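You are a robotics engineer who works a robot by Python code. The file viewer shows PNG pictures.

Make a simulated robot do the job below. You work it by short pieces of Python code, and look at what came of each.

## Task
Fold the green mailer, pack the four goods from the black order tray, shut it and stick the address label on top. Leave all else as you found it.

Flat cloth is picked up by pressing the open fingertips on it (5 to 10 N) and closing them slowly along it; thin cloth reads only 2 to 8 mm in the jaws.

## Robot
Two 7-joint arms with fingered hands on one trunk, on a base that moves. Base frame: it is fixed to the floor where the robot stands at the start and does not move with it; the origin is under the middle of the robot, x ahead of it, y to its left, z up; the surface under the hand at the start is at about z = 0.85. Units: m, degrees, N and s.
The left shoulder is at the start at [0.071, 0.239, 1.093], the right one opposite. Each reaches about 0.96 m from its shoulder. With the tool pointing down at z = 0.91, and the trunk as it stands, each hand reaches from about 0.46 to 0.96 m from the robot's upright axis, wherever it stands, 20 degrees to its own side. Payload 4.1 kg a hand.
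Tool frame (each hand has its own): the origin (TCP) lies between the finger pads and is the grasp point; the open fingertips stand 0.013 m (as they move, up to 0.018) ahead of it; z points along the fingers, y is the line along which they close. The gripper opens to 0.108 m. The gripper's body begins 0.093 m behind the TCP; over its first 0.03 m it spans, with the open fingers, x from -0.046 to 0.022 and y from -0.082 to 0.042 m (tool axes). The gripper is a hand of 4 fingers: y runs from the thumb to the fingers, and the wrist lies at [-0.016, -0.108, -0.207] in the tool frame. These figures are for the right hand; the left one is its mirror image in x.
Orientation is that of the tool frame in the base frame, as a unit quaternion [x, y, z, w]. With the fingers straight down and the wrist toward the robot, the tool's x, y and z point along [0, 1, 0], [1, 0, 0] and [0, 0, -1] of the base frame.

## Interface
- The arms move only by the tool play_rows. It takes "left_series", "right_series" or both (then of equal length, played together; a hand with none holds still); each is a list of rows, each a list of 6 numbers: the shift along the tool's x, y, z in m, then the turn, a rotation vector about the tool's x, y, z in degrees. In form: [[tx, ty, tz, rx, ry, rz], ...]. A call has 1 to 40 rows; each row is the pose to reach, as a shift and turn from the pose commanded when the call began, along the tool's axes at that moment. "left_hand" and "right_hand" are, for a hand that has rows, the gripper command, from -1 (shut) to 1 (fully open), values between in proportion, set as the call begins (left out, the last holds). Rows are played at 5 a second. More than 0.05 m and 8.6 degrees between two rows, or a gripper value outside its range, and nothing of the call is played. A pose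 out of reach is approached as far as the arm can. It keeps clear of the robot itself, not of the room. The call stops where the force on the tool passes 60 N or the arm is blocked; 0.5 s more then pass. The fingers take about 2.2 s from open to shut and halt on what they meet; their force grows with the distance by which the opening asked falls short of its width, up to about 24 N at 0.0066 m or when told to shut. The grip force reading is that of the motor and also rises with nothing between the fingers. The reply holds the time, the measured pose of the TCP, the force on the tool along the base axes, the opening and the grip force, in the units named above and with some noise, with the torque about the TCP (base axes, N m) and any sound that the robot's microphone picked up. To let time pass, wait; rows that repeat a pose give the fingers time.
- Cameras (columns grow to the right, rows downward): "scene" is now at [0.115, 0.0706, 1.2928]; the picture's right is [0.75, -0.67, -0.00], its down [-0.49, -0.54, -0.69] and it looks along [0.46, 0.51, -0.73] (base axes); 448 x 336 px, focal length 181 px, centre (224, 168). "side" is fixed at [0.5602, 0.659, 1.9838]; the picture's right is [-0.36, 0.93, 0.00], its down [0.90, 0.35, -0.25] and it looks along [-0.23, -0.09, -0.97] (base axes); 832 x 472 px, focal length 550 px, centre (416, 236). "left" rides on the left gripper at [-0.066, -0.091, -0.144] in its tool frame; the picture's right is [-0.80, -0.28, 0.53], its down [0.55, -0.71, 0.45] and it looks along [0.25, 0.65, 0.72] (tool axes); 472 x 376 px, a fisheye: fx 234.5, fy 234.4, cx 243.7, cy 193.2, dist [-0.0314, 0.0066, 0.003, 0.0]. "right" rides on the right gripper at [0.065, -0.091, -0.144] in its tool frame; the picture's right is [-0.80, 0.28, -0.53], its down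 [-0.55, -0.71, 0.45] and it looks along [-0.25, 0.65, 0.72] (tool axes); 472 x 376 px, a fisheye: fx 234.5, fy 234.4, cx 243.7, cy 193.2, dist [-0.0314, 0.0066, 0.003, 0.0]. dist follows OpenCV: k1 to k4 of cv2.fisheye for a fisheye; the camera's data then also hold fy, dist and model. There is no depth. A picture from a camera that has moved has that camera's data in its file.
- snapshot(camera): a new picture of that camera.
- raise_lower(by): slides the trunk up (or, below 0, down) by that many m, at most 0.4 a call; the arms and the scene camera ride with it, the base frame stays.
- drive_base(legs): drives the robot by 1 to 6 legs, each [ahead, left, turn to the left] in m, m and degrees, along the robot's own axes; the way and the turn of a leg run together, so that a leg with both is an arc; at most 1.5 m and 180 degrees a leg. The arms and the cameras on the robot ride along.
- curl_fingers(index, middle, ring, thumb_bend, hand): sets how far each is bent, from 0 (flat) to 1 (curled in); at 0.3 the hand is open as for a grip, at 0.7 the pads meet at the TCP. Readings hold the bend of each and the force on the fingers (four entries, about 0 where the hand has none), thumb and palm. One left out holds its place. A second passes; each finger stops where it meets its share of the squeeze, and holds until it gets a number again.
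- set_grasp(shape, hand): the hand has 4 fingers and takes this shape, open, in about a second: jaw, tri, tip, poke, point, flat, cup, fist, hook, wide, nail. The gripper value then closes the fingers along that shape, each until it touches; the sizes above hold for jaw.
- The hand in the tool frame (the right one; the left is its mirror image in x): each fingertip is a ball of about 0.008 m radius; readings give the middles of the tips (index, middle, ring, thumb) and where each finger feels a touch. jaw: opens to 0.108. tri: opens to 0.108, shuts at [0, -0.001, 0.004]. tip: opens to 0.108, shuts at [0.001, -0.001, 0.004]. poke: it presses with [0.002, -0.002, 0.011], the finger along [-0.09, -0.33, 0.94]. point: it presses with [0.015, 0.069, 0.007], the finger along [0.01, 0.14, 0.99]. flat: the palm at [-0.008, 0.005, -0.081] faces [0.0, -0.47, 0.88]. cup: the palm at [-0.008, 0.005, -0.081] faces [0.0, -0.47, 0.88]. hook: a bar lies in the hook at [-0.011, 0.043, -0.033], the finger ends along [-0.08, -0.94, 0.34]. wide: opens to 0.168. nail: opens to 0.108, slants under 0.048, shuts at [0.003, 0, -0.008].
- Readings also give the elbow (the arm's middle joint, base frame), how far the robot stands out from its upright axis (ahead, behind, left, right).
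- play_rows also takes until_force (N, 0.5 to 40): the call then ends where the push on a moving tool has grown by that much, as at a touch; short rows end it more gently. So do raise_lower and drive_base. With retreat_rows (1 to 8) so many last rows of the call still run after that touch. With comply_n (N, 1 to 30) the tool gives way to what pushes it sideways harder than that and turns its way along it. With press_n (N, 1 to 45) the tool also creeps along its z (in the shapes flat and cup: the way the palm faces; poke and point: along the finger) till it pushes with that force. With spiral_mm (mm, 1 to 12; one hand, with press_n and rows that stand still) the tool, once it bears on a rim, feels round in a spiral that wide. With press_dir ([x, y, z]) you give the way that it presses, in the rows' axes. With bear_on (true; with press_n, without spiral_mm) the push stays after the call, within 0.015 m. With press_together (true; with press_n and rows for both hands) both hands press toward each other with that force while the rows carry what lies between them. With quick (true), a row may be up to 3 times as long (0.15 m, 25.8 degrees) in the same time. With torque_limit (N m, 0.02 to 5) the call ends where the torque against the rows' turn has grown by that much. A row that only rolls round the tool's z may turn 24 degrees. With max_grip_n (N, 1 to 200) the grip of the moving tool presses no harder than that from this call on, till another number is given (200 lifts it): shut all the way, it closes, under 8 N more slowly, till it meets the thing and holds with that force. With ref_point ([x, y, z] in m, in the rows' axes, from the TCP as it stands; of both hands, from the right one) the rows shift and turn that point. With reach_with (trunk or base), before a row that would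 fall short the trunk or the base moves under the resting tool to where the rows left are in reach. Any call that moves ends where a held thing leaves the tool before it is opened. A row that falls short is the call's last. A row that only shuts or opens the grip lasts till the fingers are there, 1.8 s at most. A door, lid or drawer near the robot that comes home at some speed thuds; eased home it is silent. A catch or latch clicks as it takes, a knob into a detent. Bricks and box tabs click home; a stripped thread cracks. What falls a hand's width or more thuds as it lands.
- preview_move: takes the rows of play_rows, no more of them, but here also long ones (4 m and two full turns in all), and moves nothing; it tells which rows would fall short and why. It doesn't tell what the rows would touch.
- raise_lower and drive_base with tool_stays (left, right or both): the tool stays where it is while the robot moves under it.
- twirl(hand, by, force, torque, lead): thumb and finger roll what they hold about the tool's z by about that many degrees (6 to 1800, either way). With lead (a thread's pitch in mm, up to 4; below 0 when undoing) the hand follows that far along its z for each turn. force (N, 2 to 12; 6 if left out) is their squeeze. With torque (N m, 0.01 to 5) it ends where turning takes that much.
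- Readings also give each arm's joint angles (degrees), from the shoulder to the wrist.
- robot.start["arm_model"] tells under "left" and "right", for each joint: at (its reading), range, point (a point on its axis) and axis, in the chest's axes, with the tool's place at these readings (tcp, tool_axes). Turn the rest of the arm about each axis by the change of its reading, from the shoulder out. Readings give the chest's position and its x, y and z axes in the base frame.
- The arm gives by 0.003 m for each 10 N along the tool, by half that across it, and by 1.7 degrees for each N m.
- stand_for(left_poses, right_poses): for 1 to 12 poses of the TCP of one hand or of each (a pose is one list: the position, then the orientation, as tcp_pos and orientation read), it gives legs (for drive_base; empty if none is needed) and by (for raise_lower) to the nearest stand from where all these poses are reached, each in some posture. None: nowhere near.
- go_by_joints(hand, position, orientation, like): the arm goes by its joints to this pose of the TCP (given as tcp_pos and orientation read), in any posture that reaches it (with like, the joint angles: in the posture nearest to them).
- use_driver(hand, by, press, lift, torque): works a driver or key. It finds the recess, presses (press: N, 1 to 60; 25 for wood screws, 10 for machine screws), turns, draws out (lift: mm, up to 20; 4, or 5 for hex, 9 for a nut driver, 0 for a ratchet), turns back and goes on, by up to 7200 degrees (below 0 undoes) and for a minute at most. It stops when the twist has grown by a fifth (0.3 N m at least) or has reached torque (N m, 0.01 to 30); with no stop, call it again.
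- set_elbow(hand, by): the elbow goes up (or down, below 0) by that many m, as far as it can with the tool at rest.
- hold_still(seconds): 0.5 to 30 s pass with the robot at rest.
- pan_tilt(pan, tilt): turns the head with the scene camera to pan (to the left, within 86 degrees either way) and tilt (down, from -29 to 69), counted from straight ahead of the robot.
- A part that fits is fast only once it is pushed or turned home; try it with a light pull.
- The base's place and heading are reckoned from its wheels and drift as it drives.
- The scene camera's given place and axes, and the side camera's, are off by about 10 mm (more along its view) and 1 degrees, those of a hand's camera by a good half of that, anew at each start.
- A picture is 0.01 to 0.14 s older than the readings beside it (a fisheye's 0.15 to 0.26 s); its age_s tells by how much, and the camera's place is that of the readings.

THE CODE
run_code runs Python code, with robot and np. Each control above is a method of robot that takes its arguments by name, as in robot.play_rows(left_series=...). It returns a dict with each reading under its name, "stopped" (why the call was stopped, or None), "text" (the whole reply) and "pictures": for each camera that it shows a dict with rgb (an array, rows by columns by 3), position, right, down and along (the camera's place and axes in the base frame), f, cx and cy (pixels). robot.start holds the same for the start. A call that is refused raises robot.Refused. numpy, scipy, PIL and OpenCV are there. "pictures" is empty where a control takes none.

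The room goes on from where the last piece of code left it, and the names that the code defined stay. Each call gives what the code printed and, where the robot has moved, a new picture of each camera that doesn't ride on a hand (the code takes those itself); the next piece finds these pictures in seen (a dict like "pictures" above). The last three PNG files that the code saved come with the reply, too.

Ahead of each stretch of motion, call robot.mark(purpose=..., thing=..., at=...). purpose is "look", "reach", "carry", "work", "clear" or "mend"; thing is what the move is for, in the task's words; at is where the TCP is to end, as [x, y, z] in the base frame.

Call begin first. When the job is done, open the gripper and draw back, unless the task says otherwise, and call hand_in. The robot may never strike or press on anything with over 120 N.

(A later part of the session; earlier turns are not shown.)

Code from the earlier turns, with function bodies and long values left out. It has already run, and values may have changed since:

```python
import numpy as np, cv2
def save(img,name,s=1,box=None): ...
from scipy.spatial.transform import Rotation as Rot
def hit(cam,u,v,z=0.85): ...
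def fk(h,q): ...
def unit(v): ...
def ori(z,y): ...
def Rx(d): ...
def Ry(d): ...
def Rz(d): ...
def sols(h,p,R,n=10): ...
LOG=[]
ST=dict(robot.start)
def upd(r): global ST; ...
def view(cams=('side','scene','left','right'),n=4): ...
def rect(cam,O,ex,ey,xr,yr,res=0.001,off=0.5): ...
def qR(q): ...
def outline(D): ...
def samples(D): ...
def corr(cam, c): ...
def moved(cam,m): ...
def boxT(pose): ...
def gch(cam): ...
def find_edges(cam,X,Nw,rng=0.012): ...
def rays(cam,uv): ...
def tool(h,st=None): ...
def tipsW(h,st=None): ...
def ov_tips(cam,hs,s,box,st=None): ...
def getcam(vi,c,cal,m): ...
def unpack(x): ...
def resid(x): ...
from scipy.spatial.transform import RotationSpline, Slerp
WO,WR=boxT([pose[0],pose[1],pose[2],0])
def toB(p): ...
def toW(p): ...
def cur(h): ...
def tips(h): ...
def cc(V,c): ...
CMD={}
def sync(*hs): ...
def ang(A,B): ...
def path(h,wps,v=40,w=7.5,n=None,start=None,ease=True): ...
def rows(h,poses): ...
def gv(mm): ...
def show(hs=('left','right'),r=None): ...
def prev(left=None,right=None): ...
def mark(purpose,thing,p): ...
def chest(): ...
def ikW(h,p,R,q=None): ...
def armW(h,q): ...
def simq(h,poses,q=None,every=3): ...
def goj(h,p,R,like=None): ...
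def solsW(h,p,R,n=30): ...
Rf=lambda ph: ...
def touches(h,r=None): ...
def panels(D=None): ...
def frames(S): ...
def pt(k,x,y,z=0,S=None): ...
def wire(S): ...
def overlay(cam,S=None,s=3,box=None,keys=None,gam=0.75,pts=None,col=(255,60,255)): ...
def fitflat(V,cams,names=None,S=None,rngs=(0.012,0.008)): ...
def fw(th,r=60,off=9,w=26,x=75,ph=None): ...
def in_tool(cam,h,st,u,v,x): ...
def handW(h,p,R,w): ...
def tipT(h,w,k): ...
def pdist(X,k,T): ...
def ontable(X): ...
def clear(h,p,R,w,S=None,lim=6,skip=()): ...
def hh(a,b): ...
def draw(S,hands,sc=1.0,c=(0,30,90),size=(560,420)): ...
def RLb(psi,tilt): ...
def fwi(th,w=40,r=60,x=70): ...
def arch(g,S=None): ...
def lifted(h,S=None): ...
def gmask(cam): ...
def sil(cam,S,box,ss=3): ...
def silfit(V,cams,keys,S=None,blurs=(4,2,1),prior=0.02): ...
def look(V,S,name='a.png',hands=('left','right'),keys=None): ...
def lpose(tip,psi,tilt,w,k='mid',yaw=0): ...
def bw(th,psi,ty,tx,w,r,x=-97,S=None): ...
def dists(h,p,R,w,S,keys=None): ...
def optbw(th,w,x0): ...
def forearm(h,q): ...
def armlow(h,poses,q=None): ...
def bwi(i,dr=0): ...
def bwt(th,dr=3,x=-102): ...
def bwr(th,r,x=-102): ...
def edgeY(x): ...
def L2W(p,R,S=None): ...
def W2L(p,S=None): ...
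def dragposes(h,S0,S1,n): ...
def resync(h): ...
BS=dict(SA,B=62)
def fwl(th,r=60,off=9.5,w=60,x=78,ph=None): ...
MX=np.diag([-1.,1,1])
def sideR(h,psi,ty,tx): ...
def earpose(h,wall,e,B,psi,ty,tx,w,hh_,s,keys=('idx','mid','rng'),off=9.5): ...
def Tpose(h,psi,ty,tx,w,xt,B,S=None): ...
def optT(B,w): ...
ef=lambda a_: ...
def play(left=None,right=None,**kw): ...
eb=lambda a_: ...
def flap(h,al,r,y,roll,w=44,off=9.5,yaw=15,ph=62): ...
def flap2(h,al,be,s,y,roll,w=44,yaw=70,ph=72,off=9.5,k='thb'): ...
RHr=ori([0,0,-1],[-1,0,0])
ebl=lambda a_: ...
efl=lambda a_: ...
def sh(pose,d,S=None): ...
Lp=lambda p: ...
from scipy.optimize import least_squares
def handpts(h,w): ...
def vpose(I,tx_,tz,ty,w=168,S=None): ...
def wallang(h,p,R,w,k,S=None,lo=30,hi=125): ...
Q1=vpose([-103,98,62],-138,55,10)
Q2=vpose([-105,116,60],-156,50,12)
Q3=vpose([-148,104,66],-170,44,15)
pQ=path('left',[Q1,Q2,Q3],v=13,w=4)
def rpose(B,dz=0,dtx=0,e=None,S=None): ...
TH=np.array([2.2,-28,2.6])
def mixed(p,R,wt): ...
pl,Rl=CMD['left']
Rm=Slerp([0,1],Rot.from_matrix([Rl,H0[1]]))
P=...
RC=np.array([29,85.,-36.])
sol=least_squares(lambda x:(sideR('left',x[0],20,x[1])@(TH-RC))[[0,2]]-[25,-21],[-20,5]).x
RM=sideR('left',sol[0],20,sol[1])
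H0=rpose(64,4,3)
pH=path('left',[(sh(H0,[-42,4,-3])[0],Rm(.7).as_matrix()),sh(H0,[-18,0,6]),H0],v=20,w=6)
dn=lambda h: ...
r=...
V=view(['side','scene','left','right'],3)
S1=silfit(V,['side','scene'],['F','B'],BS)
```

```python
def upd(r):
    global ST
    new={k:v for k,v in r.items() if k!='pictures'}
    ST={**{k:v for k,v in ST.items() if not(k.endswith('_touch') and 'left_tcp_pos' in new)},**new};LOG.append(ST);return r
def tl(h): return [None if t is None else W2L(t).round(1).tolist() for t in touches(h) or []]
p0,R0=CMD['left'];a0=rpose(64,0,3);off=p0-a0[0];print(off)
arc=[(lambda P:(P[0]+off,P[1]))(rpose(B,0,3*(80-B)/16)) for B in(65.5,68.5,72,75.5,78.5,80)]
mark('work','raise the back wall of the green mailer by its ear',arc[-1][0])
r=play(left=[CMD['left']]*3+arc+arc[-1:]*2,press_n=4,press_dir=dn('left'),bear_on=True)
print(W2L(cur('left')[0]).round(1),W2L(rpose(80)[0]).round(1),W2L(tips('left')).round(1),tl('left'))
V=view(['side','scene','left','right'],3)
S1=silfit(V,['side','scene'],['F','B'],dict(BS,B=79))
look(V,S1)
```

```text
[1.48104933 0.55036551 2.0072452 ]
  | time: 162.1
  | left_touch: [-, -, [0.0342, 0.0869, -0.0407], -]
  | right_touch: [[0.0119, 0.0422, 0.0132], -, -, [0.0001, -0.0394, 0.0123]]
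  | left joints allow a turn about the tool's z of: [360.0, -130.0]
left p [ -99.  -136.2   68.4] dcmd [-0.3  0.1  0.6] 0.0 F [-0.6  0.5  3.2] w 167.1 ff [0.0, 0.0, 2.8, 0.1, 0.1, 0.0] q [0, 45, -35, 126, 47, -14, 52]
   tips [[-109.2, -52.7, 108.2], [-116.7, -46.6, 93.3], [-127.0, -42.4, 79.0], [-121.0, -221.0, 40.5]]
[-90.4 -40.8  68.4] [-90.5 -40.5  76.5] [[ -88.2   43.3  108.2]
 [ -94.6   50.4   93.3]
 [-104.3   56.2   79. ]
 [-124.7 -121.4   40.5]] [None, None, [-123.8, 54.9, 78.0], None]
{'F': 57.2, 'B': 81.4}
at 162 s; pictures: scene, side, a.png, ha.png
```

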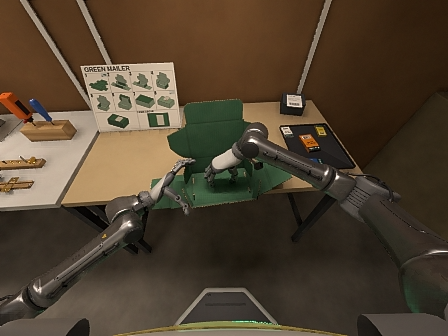

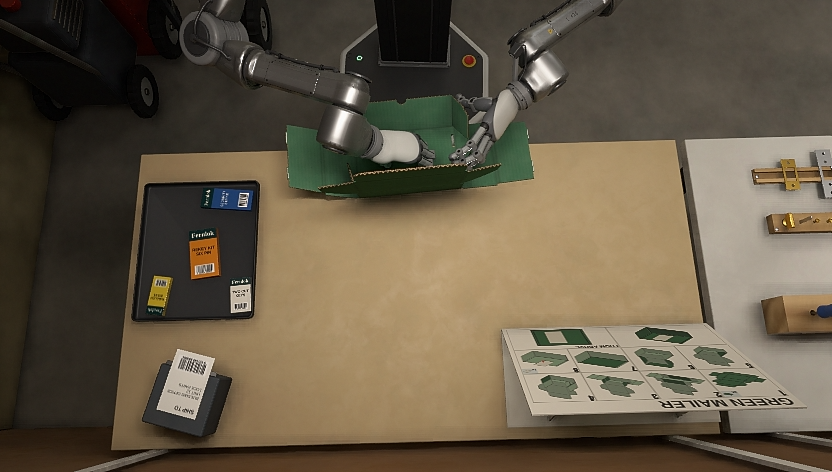

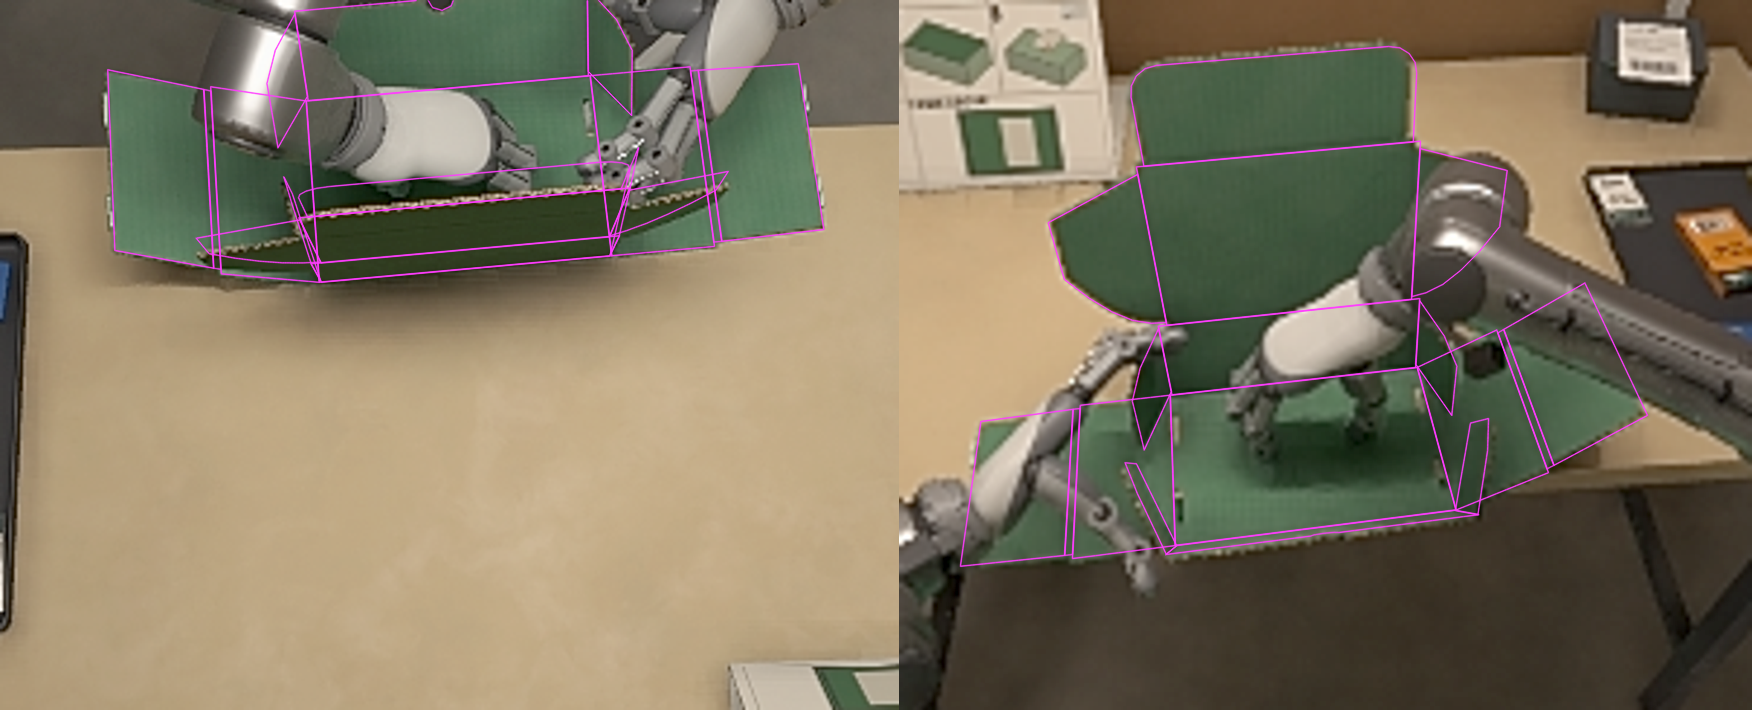

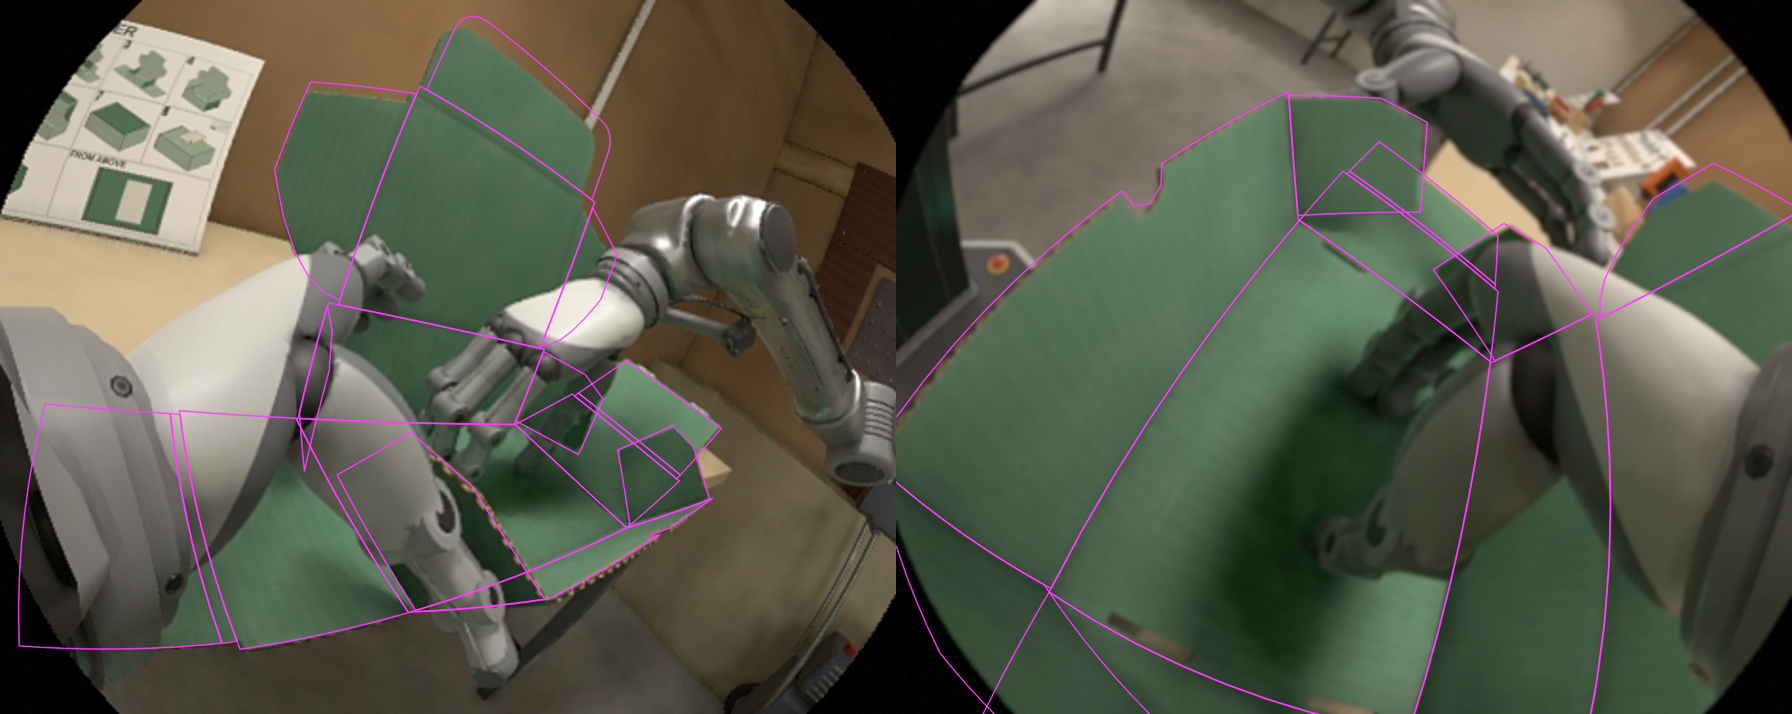

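```python
BS.update(B=77.5,F=57.2)
sd=cc(V,'side');print('tray near-left',[W2L(toW(hit(sd,u,v,WO[2]+0.025))).round() for u,v in((259,183),(255,319),(146,183))])
def fst(h,al,be,S=None):
    c=h[0];return dict(S or BS,**{'o'+c:al,'s'+c:be/2,'i'+c:be/2})
def rollpose(h,al,be,s,tau,w,y=-6,pen=0,S=None):
    """fingers (y toward the box's middle) on the inner wall's outer face, middle tip over s"""
    c=h[0];sg=1 if h=='right' else -1;S=fst(h,al,be,S);T=frames(S);Rp,t=T['i'+c];u=Rp@[sg,0,0];n=-Rp[:,2]
    R=Ry(tau)@RHr
    if h=='left': R=MX@R@MX
    R=Rz(S['yaw'])@R;O=Rp@np.array([sg*194.5,y,0])+t;tip=R@tipT(h,w,'mid');ey=Rz(S['yaw'])[:,1];tip=tip-ey*(tip@ey)
    X,r_,N=handW(h,np.zeros(3),R,w);ii=[i for i,k in enumerate(N) if k[:3] in('idx','mid','rng')]
    for d in np.arange(60,0,-.25):
        p=O+u*s+n*d-tip;dd=pdist(X[ii]+p,'i'+c,T)-r_[ii]-.45
        if dd.min()<=0: break
    rollpose.last=(N[ii[dd.argmin()]],round(float((X[ii[dd.argmin()]]+p-O)@u)));return p-n*pen,R
print((Ry(25)@RHr).round(2))
for a in[(30,9,58,25,60),(45,9,58,20,60),(65,9,56,12,60),(84,10,54,5,60),(90,30,56,3,60),(90,60,56,0,60),(90,90,52,0,60),(90,108,50,0,60),(90,140,46,0,40),(90,165,45,0,20),(90,180,45,0,8)]:
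    P=rollpose('right',*a);S=fst('right',a[0],a[1],dict(BS,**({'F':89,'B':89,'eFr':90,'eBr':90} if a[0]>=90 else {})));X,r_,N=handW('right',*P,a[4])
    print(a,W2L(P[0]).round(),rollpose.last,'thb',W2L(X[N.index('thbT')]).round(),clear('right',*P,a[4],S,10))
```

```text
tray near-left [array([322.,  30.,  25.]), array([337., 320.,  25.]), array([565.,   6.,  25.])]
[[ 0.   -0.91 -0.42]
 [-1.    0.    0.  ]
 [ 0.    0.42 -0.91]]
(30, 9, 58, 25, 60) [291.  -6.  34.] ('mid0', 86) thb [325.  -3.  15.] ['ir:mid0 0', 'table:thbT 7']
(45, 9, 58, 20, 60) [268.  -6.  78.] ('mid1', 84) thb [303.  -2.  63.] ['ir:mid1 0']
(65, 9, 56, 12, 60) [225.  -6. 120.] ('mid1', 78) thb [261.  -3. 109.] ['ir:mid1 0']
(84, 10, 54, 5, 60) [174.  -6. 140.] ('mid1', 79) thb [212.  -2. 134.] ['ir:mid1 0']
(90, 30, 56, 3, 60) [130.  -6. 141.] ('mid1', 75) thb [168.  -2. 137.] ['ir:mid1 0']
(90, 60, 56, 0, 60) [102.  -6. 124.] ('idxT', 56) thb [140.  -2. 121.] ['ir:idxT 0']
(90, 90, 52, 0, 60) [92. -6. 96.] ('idxT', 52) thb [130.  -3.  93.] ['ir:idxT 0']
(90, 108, 50, 0, 60) [93. -6. 80.] ('idxT', 50) thb [131.  -2.  77.] ['ir:idxT 0']
(90, 140, 46, 0, 40) [96. -6. 55.] ('idxT', 46) thb [124.  -4.  53.] ['eFr:thbT 7', 'eBr:thbT 9', 'or:thbT 5', 'sr:thb1 10', 'ir:idxT 0']
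(90, 165, 45, 0, 20) [102.  -6.  43.] ('midT', 45) thb [120.  -5.  40.] ['eFr:thbT 2', 'eBr:thbT 6', 'or:thbT 1', 'ir:midT 0']
(90, 180, 45, 0, 8) [107.  -6.  38.] ('idxT', 45) thb [119.  -6.  35.] ['eFr:thbT 1', 'eBr:rngT 5', 'or:thbT -0', 'ir:idxT 0']
at 162 s; pictures: none, as the robot has not moved
```

```python
resync('right');pr,Rr=cur('right')
F1=[rollpose('right',*a) for a in[(30,9,76,22,60),(45,9,72,18,60),(65,9,64,11,60),(84,10,56,4,60)]]
pre=sh(F1[0],[12,0,-2]);Rt=lambda t:L2W([0,0,0],Ry(t)@RHr)[1]
W1=[(pr+[0,0,32],Rr),(Lp([50,-3,108]),Rt(3)),(Lp([170,-6,132]),Rt(10)),(Lp([280,-6,112]),Rt(19)),sh(pre,[6,0,18]),pre]
pW=path('right',W1,v=42)
for P in pW: print(W2L(P[0]).round(),clear('right',*P,62,BS,12))
print([W2L(P[0]).round().tolist() for P in F1],armlow('right',pW));q=simq('right',pW+F1,every=4)
mark('reach','right side flap of the green mailer',pre[0])
r=play(right=pW,rg=60);show(('left',));print(tl('left'))
V=view(['side','scene','left','right'],3)
S1=silfit(V,['side','scene'],['x','y','yaw','F','or','sr'],BS)
look(V,S1)
```

```text
[10.  3. 31.] []
[16.  2. 69.] []
[ 40.  -2. 101.] []
[ 75.  -5. 118.] []
[114.  -6. 127.] []
[153.  -6. 131.] []
[193.  -6. 131.] []
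[232.  -6. 126.] []
[270.  -6. 116.] []
[304.  -6.  95.] []
[312.  -6.  69.] []
[308.  -6.  58.] []
[[296.0, -6.0, 60.0], [270.0, -6.0, 96.0], [224.0, -6.0, 129.0], [174.0, -6.0, 143.0]] [175, 195, 215, 229, 240, 249, 255, 257, 251, 235, 213, 204]
0 [47, 31, -50, 106, 76, -72, -29] elbow [ 376. -245.  187.] 
4 [45, 45, -35, 112, 95, -76, -36] elbow [ 463. -269.  231.] 
8 [36, 55, -22, 97, 115, -83, -62] elbow [ 526. -330.  237.] 
12 [32, 52, -21, 87, 116, -85, -73] elbow [ 518. -339.  213.] 
15 [46, 52, -33, 111, 100, -79, -40] elbow [ 496. -281.  261.] 
  | time: 165.5
  | left_touch: [-, -, [0.0337, 0.0879, -0.0394], -]
  | right joints allow a turn about the tool's z of: [210.0, -120.0]
right p [291.1 -42.2  53.9] dcmd [ 1.5  0.7 -3.8] 0.7 F [-1.  -0.4 -0.9] w 61.5 ff [0.0, 0.1, 0.0, 0.0, 0.1, 0.0] q [32, 52, -20, 86, 116, -87, -74]
   tips [[255.3, -55.5, 64.0], [252.6, -37.9, 64.7], [252.0, -19.2, 68.1], [324.3, -34.4, 36.0]]
left p [ -96.4 -135.3   68.3] dcmd [2.2 1.  0.5] 0.7 F [-0.  -0.7  4.4] w 167.1 ff [0.1, 0.0, 3.8, 0.1, 0.1, 0.0] q [0, 45, -35, 126, 47, -14, 51]
   tips [[-106.7, -51.9, 108.5], [-114.1, -45.8, 93.6], [-125.5, -40.5, 78.8], [-118.5, -220.0, 40.1]]
[None, None, [-119.7, 56.1, 78.6], None]
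{'x': -15.3, 'y': -82.1, 'yaw': 8.7, 'F': 56.6, 'or': 32.1, 'sr': 5.3}
at 166 s; pictures: scene, side, a.png, ha.png
```

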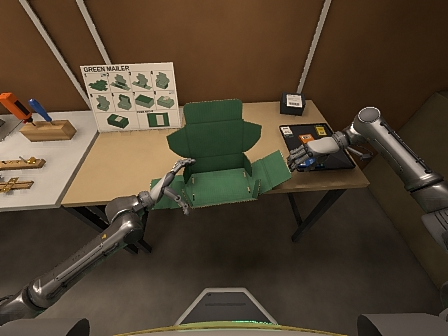

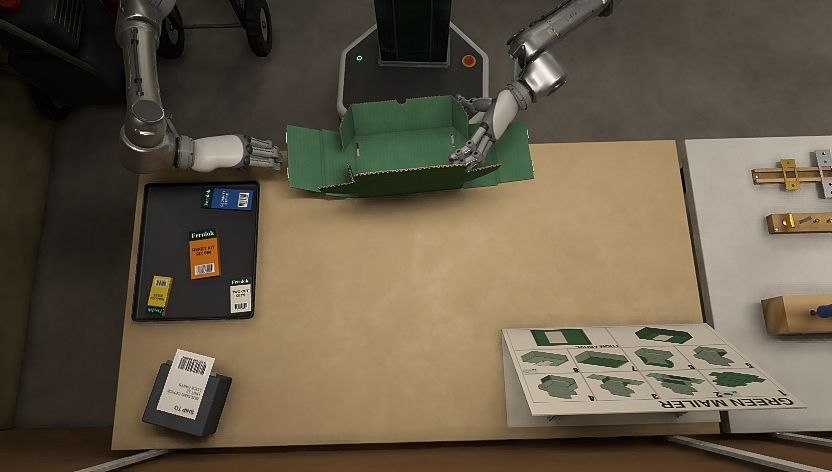

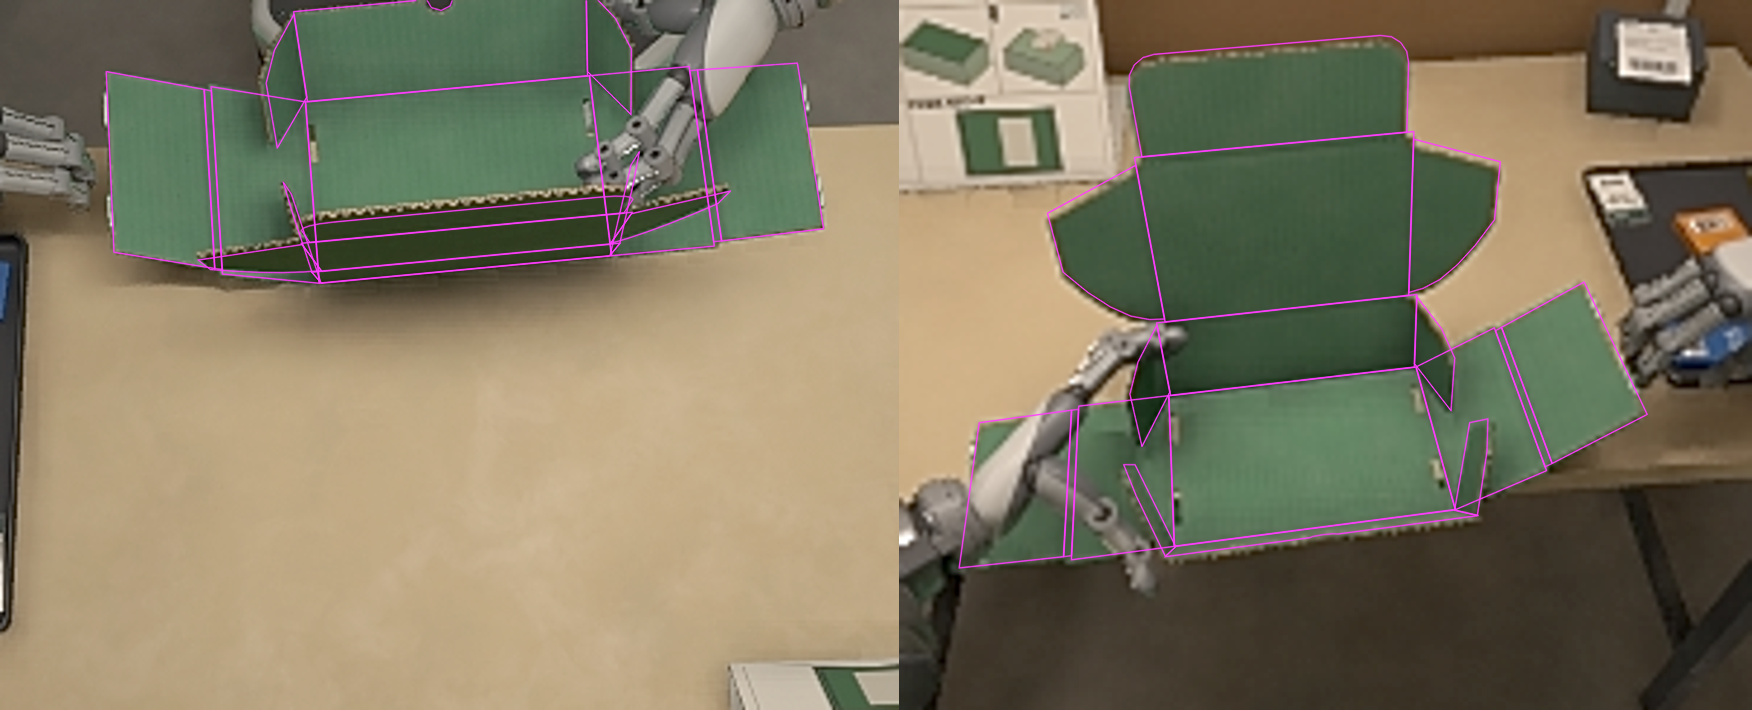

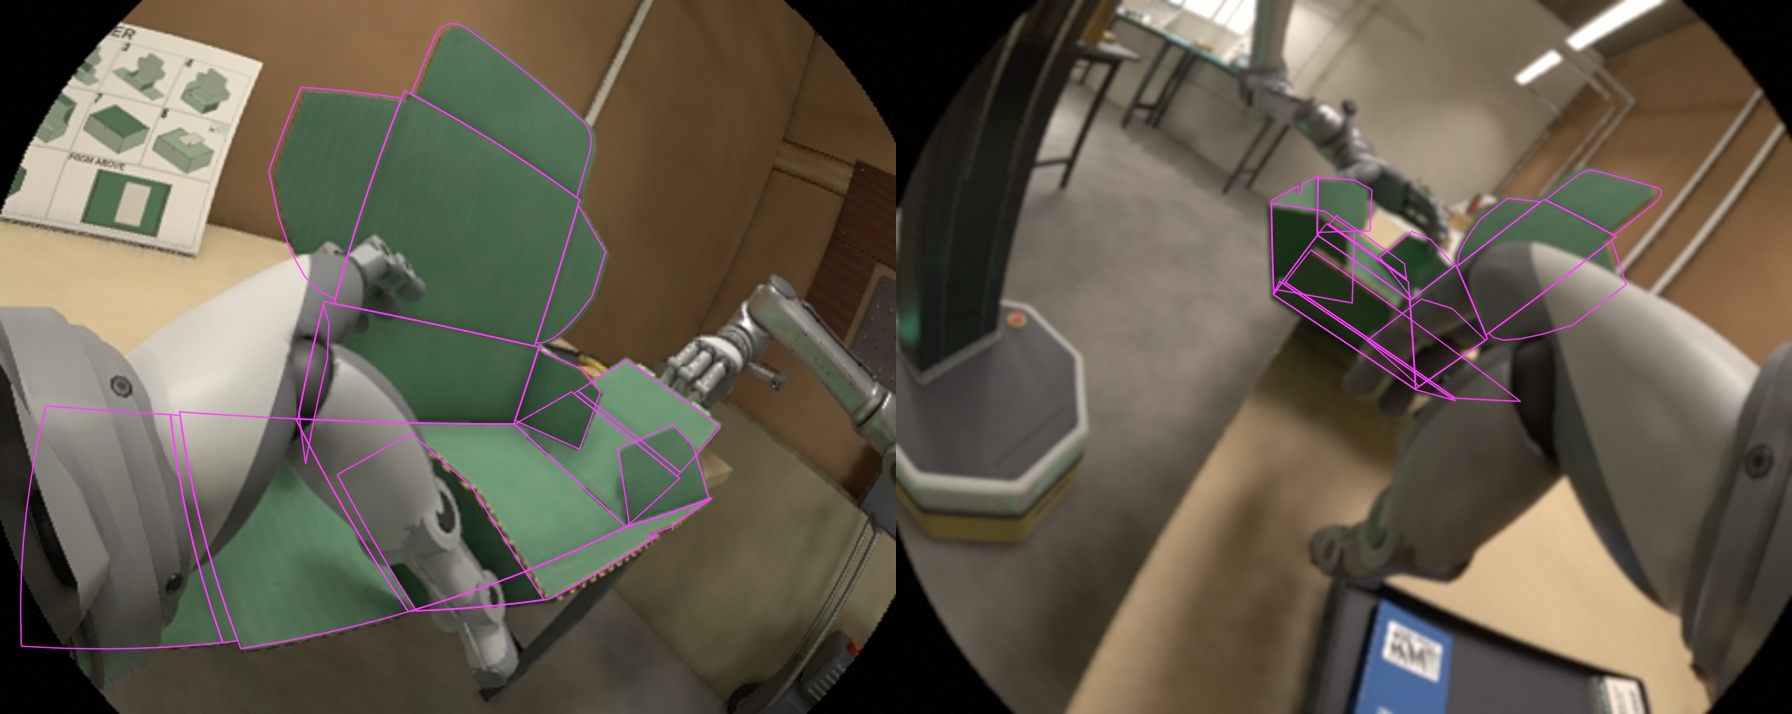

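```python
pF=path('right',F1,v=20);print(len(pF))
mark('work','raise the right side of the green mailer',F1[-1][0])
r=play(right=pF);show(('left',));print(tl('left'),tl('right'))
V=view(['side','scene','left','right'],3)
S1=silfit(V,['side','scene'],['x','y','yaw','F','or','sr'],dict(BS,**{'or':83,'sr':12,'eFr':85,'eBr':87,'B':78}))
look(V,S1)
```

```text
10
  | time: 168.6
  | left_touch: [-, -, [0.034, 0.0883, -0.0391], -]
  | right_touch: [-, [-0.009, 0.061, -0.011], -, -]
  | right joints allow a turn about the tool's z of: [180.0, -160.0]
right p [157.5 -62.3 145.1] dcmd [-0.1  0.3  2. ] 0.2 F [ 0.3 -0.1  0.4] w 61.4 ff [0.0, 0.4, 0.0, 0.0, 0.0, 0.0] q [45, 51, -32, 113, 99, -80, -39]
   tips [[120.6, -76.1, 143.1], [117.5, -58.6, 144.0], [115.6, -40.1, 148.2], [194.4, -53.6, 138.5]]
left p [ -96.8 -135.2   68.3] dcmd [1.8 1.1 0.5] 0.7 F [-1.1 -0.8  5.5] w 167.1 ff [0.0, 0.1, 4.1, 0.0, 0.0, 0.0] q [0, 45, -35, 126, 47, -14, 51]
   tips [[-107.1, -51.9, 108.5], [-114.6, -45.7, 93.6], [-125.9, -40.5, 78.8], [-118.9, -219.9, 40.1]]
[None, None, [-119.8, 56.6, 78.3], None] [None, [114.1, 3.2, 160.4], None, None]
{'x': -16.7, 'y': -82.7, 'yaw': 8.4, 'F': 57.5, 'or': 86.1, 'sr': 10.5}
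at 169 s; pictures: scene, side, a.png, ha.png
```

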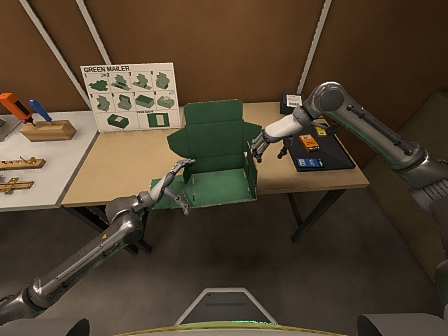

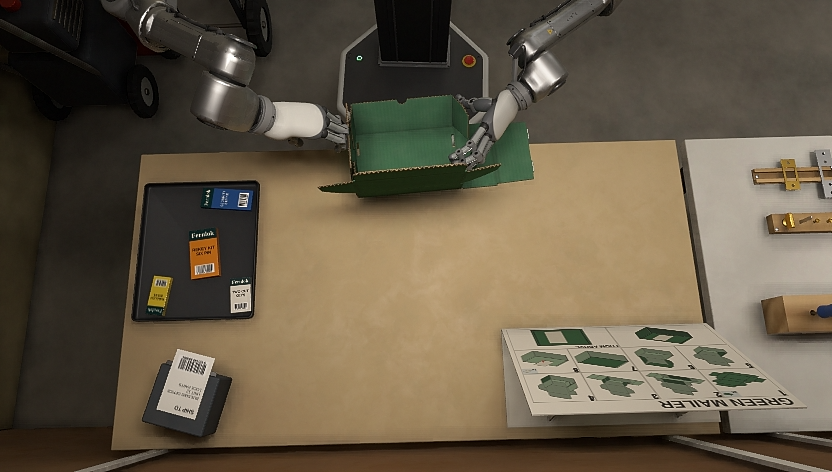

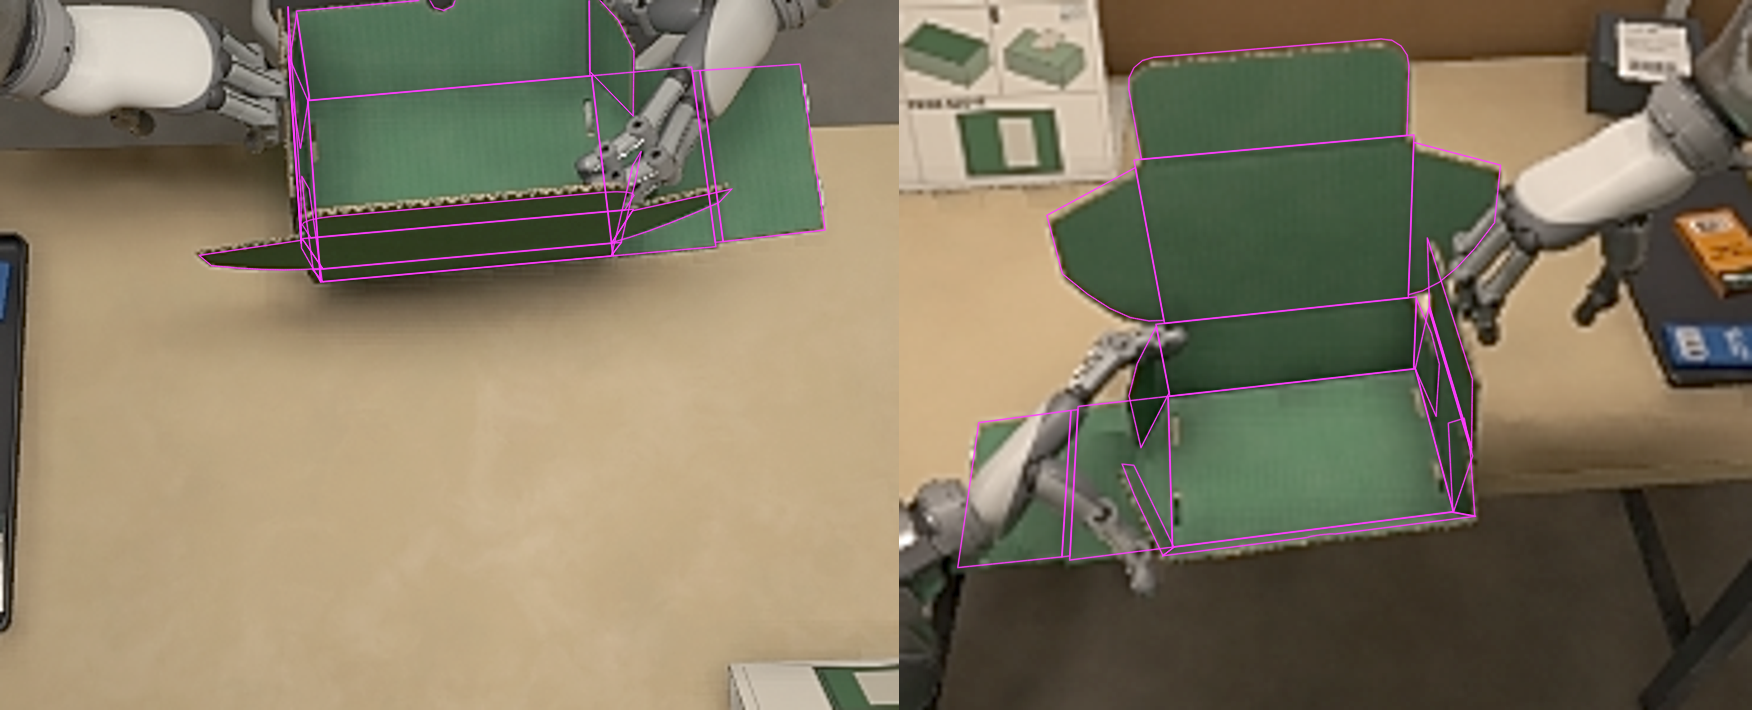

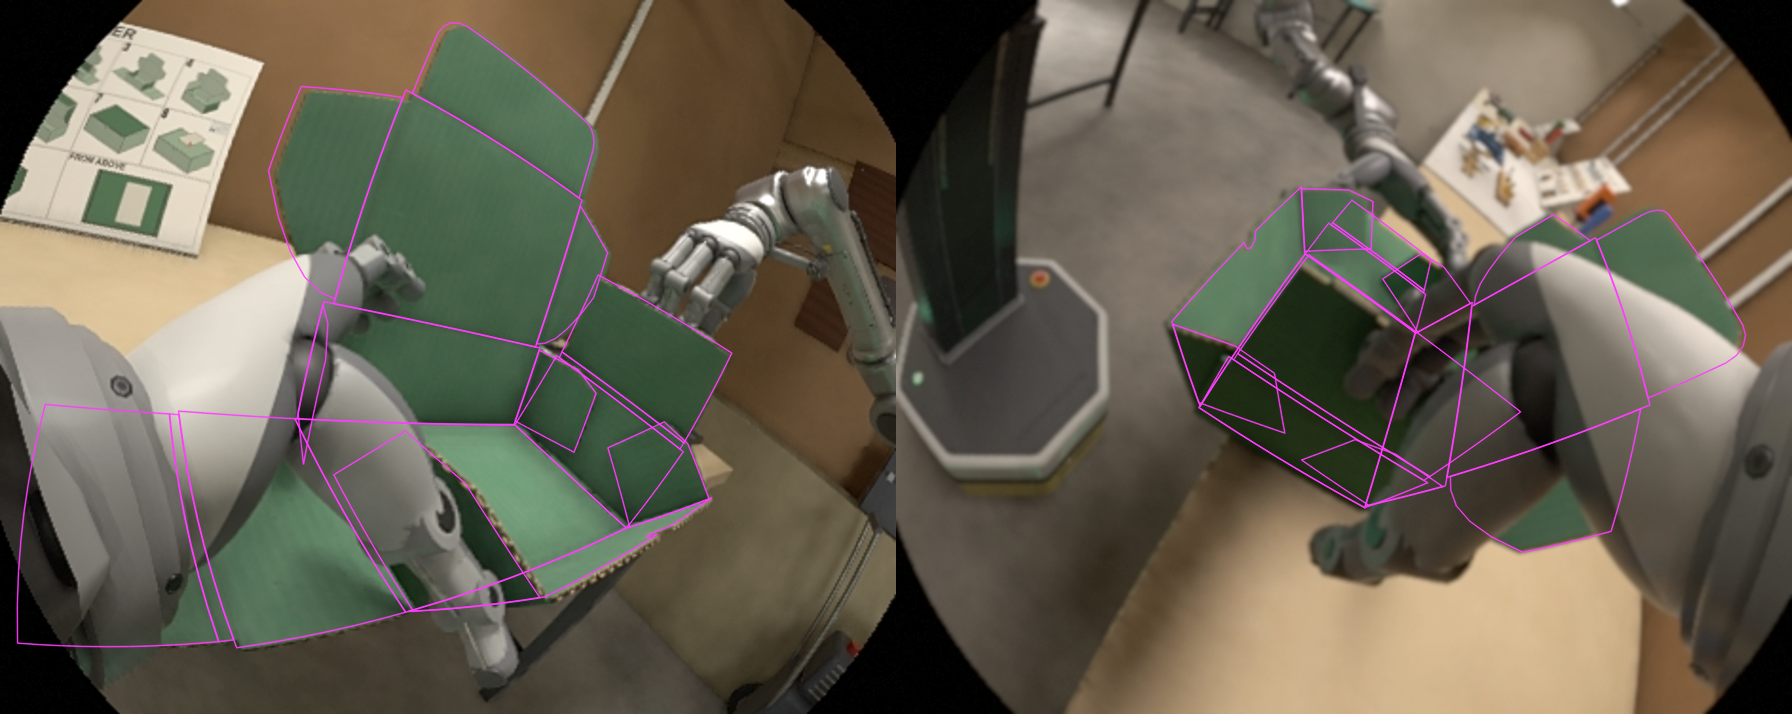

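```python
p0,R0=CMD['left'];Y=Rz(BS['yaw'])
arc=[(p0+Y@[0.8*f,-14.5*f,-4.6*f**1.3],R0) for f in(.2,.5,.8,1)]
mark('work','raise the back and front wall of the green mailer',arc[-1][0])
r=play(left=arc+arc[-1:],press_n=4.5,press_dir=dn('left'),bear_on=True)
print(W2L(cur('left')[0]).round(1),W2L(tips('left')).round(1),tl('left'))
P=cur('left')
for wt in(140,110,100,80,60,50,44,36):
    X,r_,N=mixed(*P,wt);it=[i for i,n in enumerate(N) if n.startswith('thb')];res=None
    for a in np.arange(100,40,-.5):
        d=pdist(X[it],'F',frames(dict(BS,F=a)))-r_[it]-.4
        if d.min()<0: res=(a,N[it[d.argmin()]]);break
    print(wt,W2L(X[N.index('thbT')]).round(),res)
V=view(['side','scene','left','right'],3)
S1=dict(BS,**{'or':85,'sr':12,'eFr':85,'eBr':87,'B':88.5})
look(V,S1)
```

```text
| time: 170.1
  | left_touch: [-, -, [0.0354, 0.0894, -0.0392], -]
  | right_touch: [-, [-0.0099, 0.062, -0.0112], -, -]
  | left joints allow a turn about the tool's z of: [360.0, -130.0]
left p [ -95.5 -149.9   63.6] dcmd [-0.3 -0.1  0.5] 0.0 F [-0.6 -0.2  2.8] w 167.1 ff [0.0, 0.1, 2.6, 0.1, 0.0, 0.0] q [-2, 44, -35, 128, 46, -14, 51]
   tips [[-105.8, -66.4, 103.4], [-113.2, -60.3, 88.5], [-124.5, -55.1, 73.7], [-117.5, -234.6, 35.7]]
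[-89.  -54.8  63.6] [[ -86.8   29.3  103.4]
 [ -93.2   36.4   88.5]
 [-103.6   43.2   73.7]
 [-123.3 -135.4   35.7]] [None, None, [-121.0, 43.6, 72.3], None]
140 [-111. -125.   37.] (np.float64(46.5), 'thb2')
110 [-102. -112.   40.] (np.float64(62.5), 'thb2')
100 [ -99. -108.   41.] (np.float64(67.5), 'thb1')
80 [-97. -99.  45.] (np.float64(75.5), 'thb1')
60 [-95. -90.  49.] (np.float64(83.0), 'thb2')
50 [-94. -85.  51.] (np.float64(87.5), 'thbT')
44 [-93. -82.  52.] (np.float64(90.5), 'thbT')
36 [-92. -79.  54.] (np.float64(94.5), 'thbT')
at 170 s; pictures: scene, side, a.png, ha.png
```

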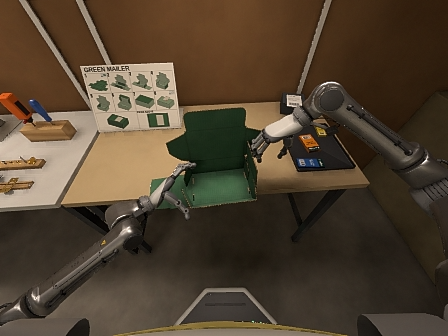

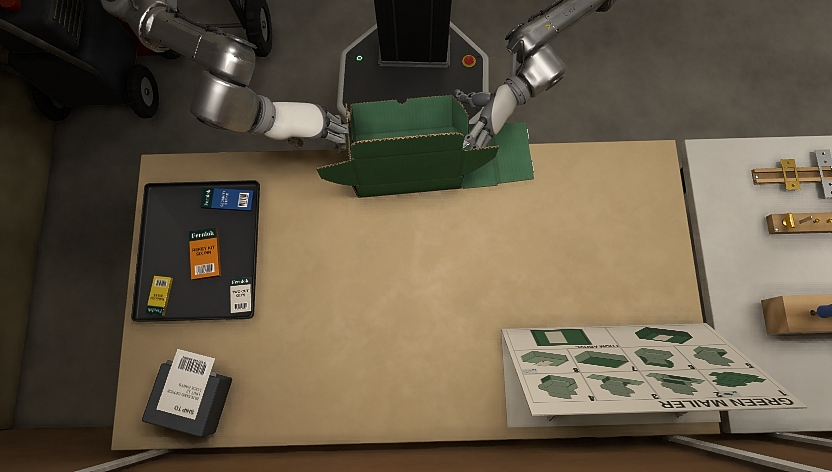

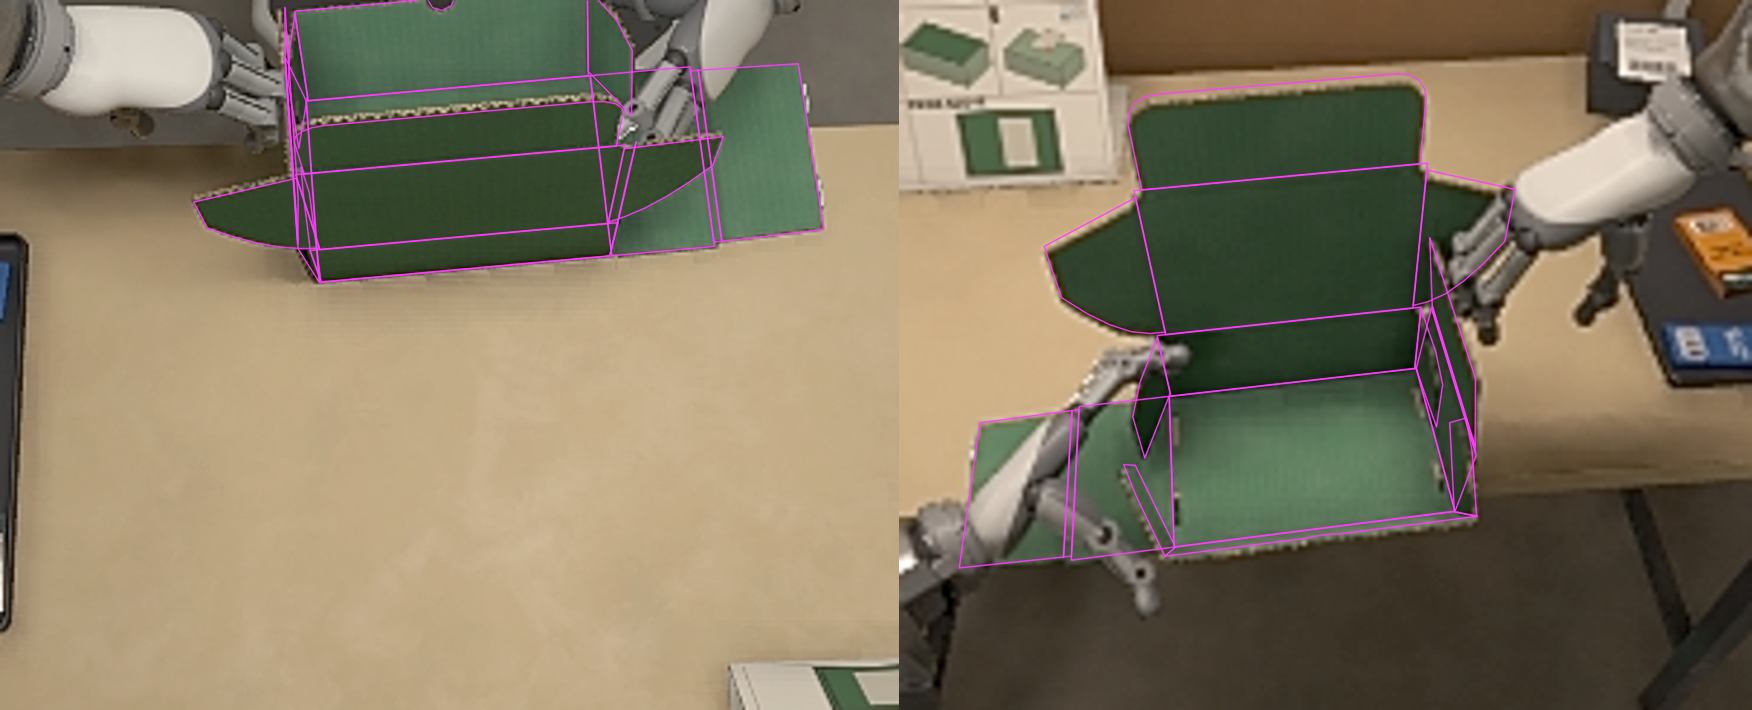

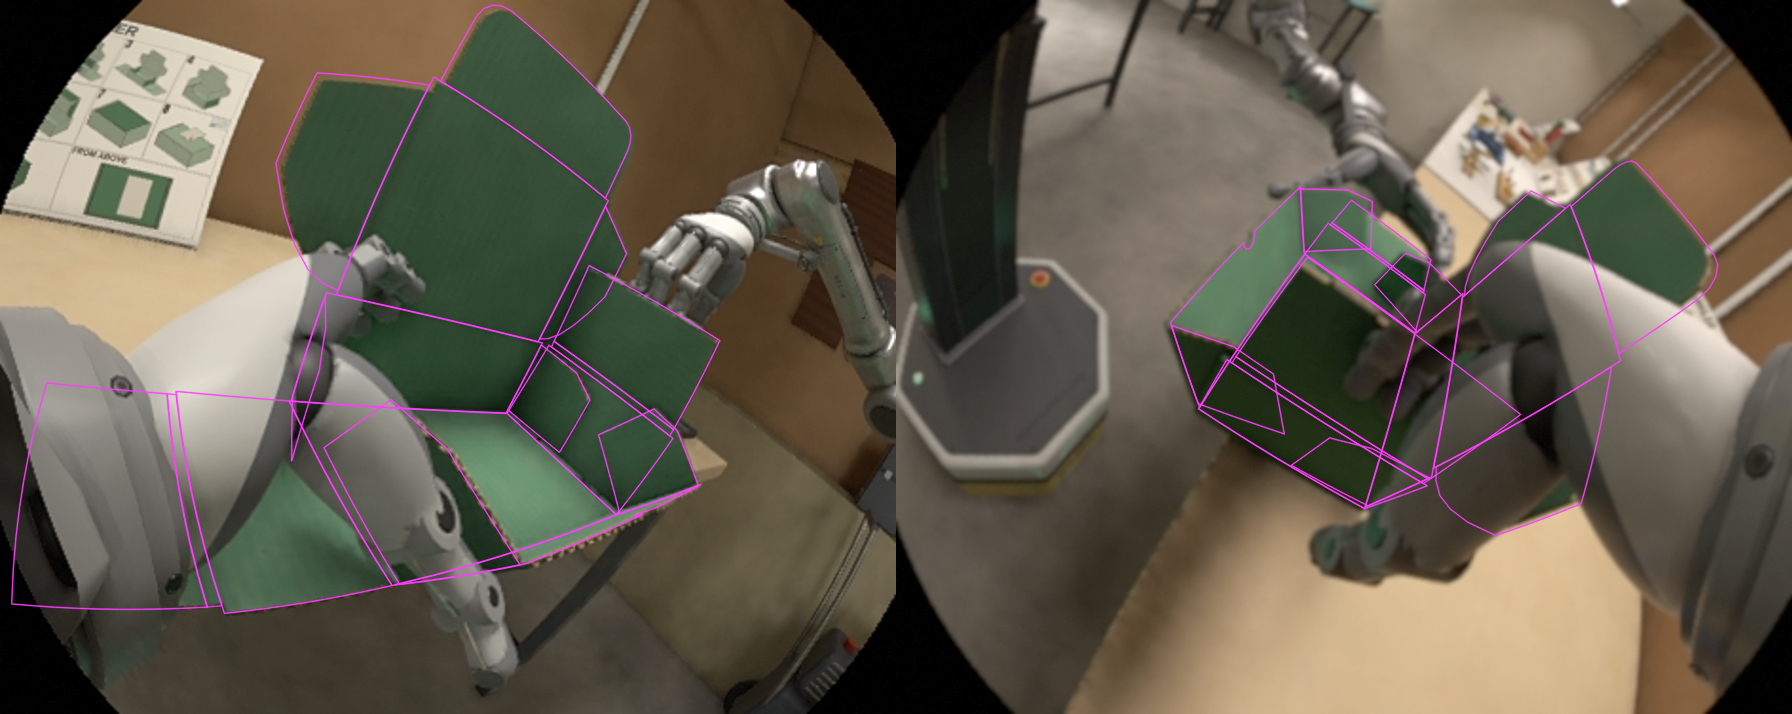

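```python
BS.update({'or':85,'sr':6,'ir':6,'eFr':85,'eBr':87,'B':89})
r=upd(robot.curl_fingers(thumb_bend=0.51,hand='left'));show(('left','right'),r)
p,R=cur('left');print(((tips('left')-p)@R).round(1),ST['left_bend'],W2L(tips('left')).round(1),tl('left'))
V=view(['side','scene','left','right'],3)
S1=dict(BS,F=87,eFr=88)
look(V,S1)
```

```text
| time: 171.4
  | left_touch: [-, -, [0.0348, 0.0885, -0.0391], -]
  | right_touch: [-, [-0.0092, 0.0602, -0.0119], -, -]
left p [ -95.4 -150.    63.7] dcmd [-0.3 -0.2  0.6] 0.5 F [-0.4 -0.5  3. ] w 139.3 ff [0.0, 0.1, 2.9, 0.1, 0.0, 0.0] q [-2, 44, -35, 128, 46, -14, 51]
   tips [[-105.7, -66.5, 103.5], [-113.1, -60.4, 88.6], [-123.8, -54.9, 73.5], [-99.2, -205.8, 39.5]]
right p [157.6 -62.3 145.1] dcmd [0.1 0.1 0. ] 0.0 F [-0.3  0.5 -1. ] w 60.8 ff [0.1, 0.4, 0.0, 0.0, 0.0, 0.0] q [45, 51, -32, 113, 99, -80, -39]
   tips [[120.7, -76.1, 143.1], [117.8, -58.3, 142.8], [115.7, -40.0, 148.2], [194.5, -53.5, 138.5]]
[[ -8.4  90.8 -18.6]
 [  9.3  92.2 -19.3]
 [ 28.2  92.8 -23. ]
 [  7.6 -60.4   1.7]] [0.12, 0.14, 0.1, 0.3] [[ -86.7   29.1  103.5]
 [ -93.2   36.3   88.6]
 [-102.9   43.3   73.5]
 [-100.9 -109.5   39.5]] [None, None, [-120.9, 42.4, 72.6], None]
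at 171 s; pictures: scene, side, a.png, ha.png
```

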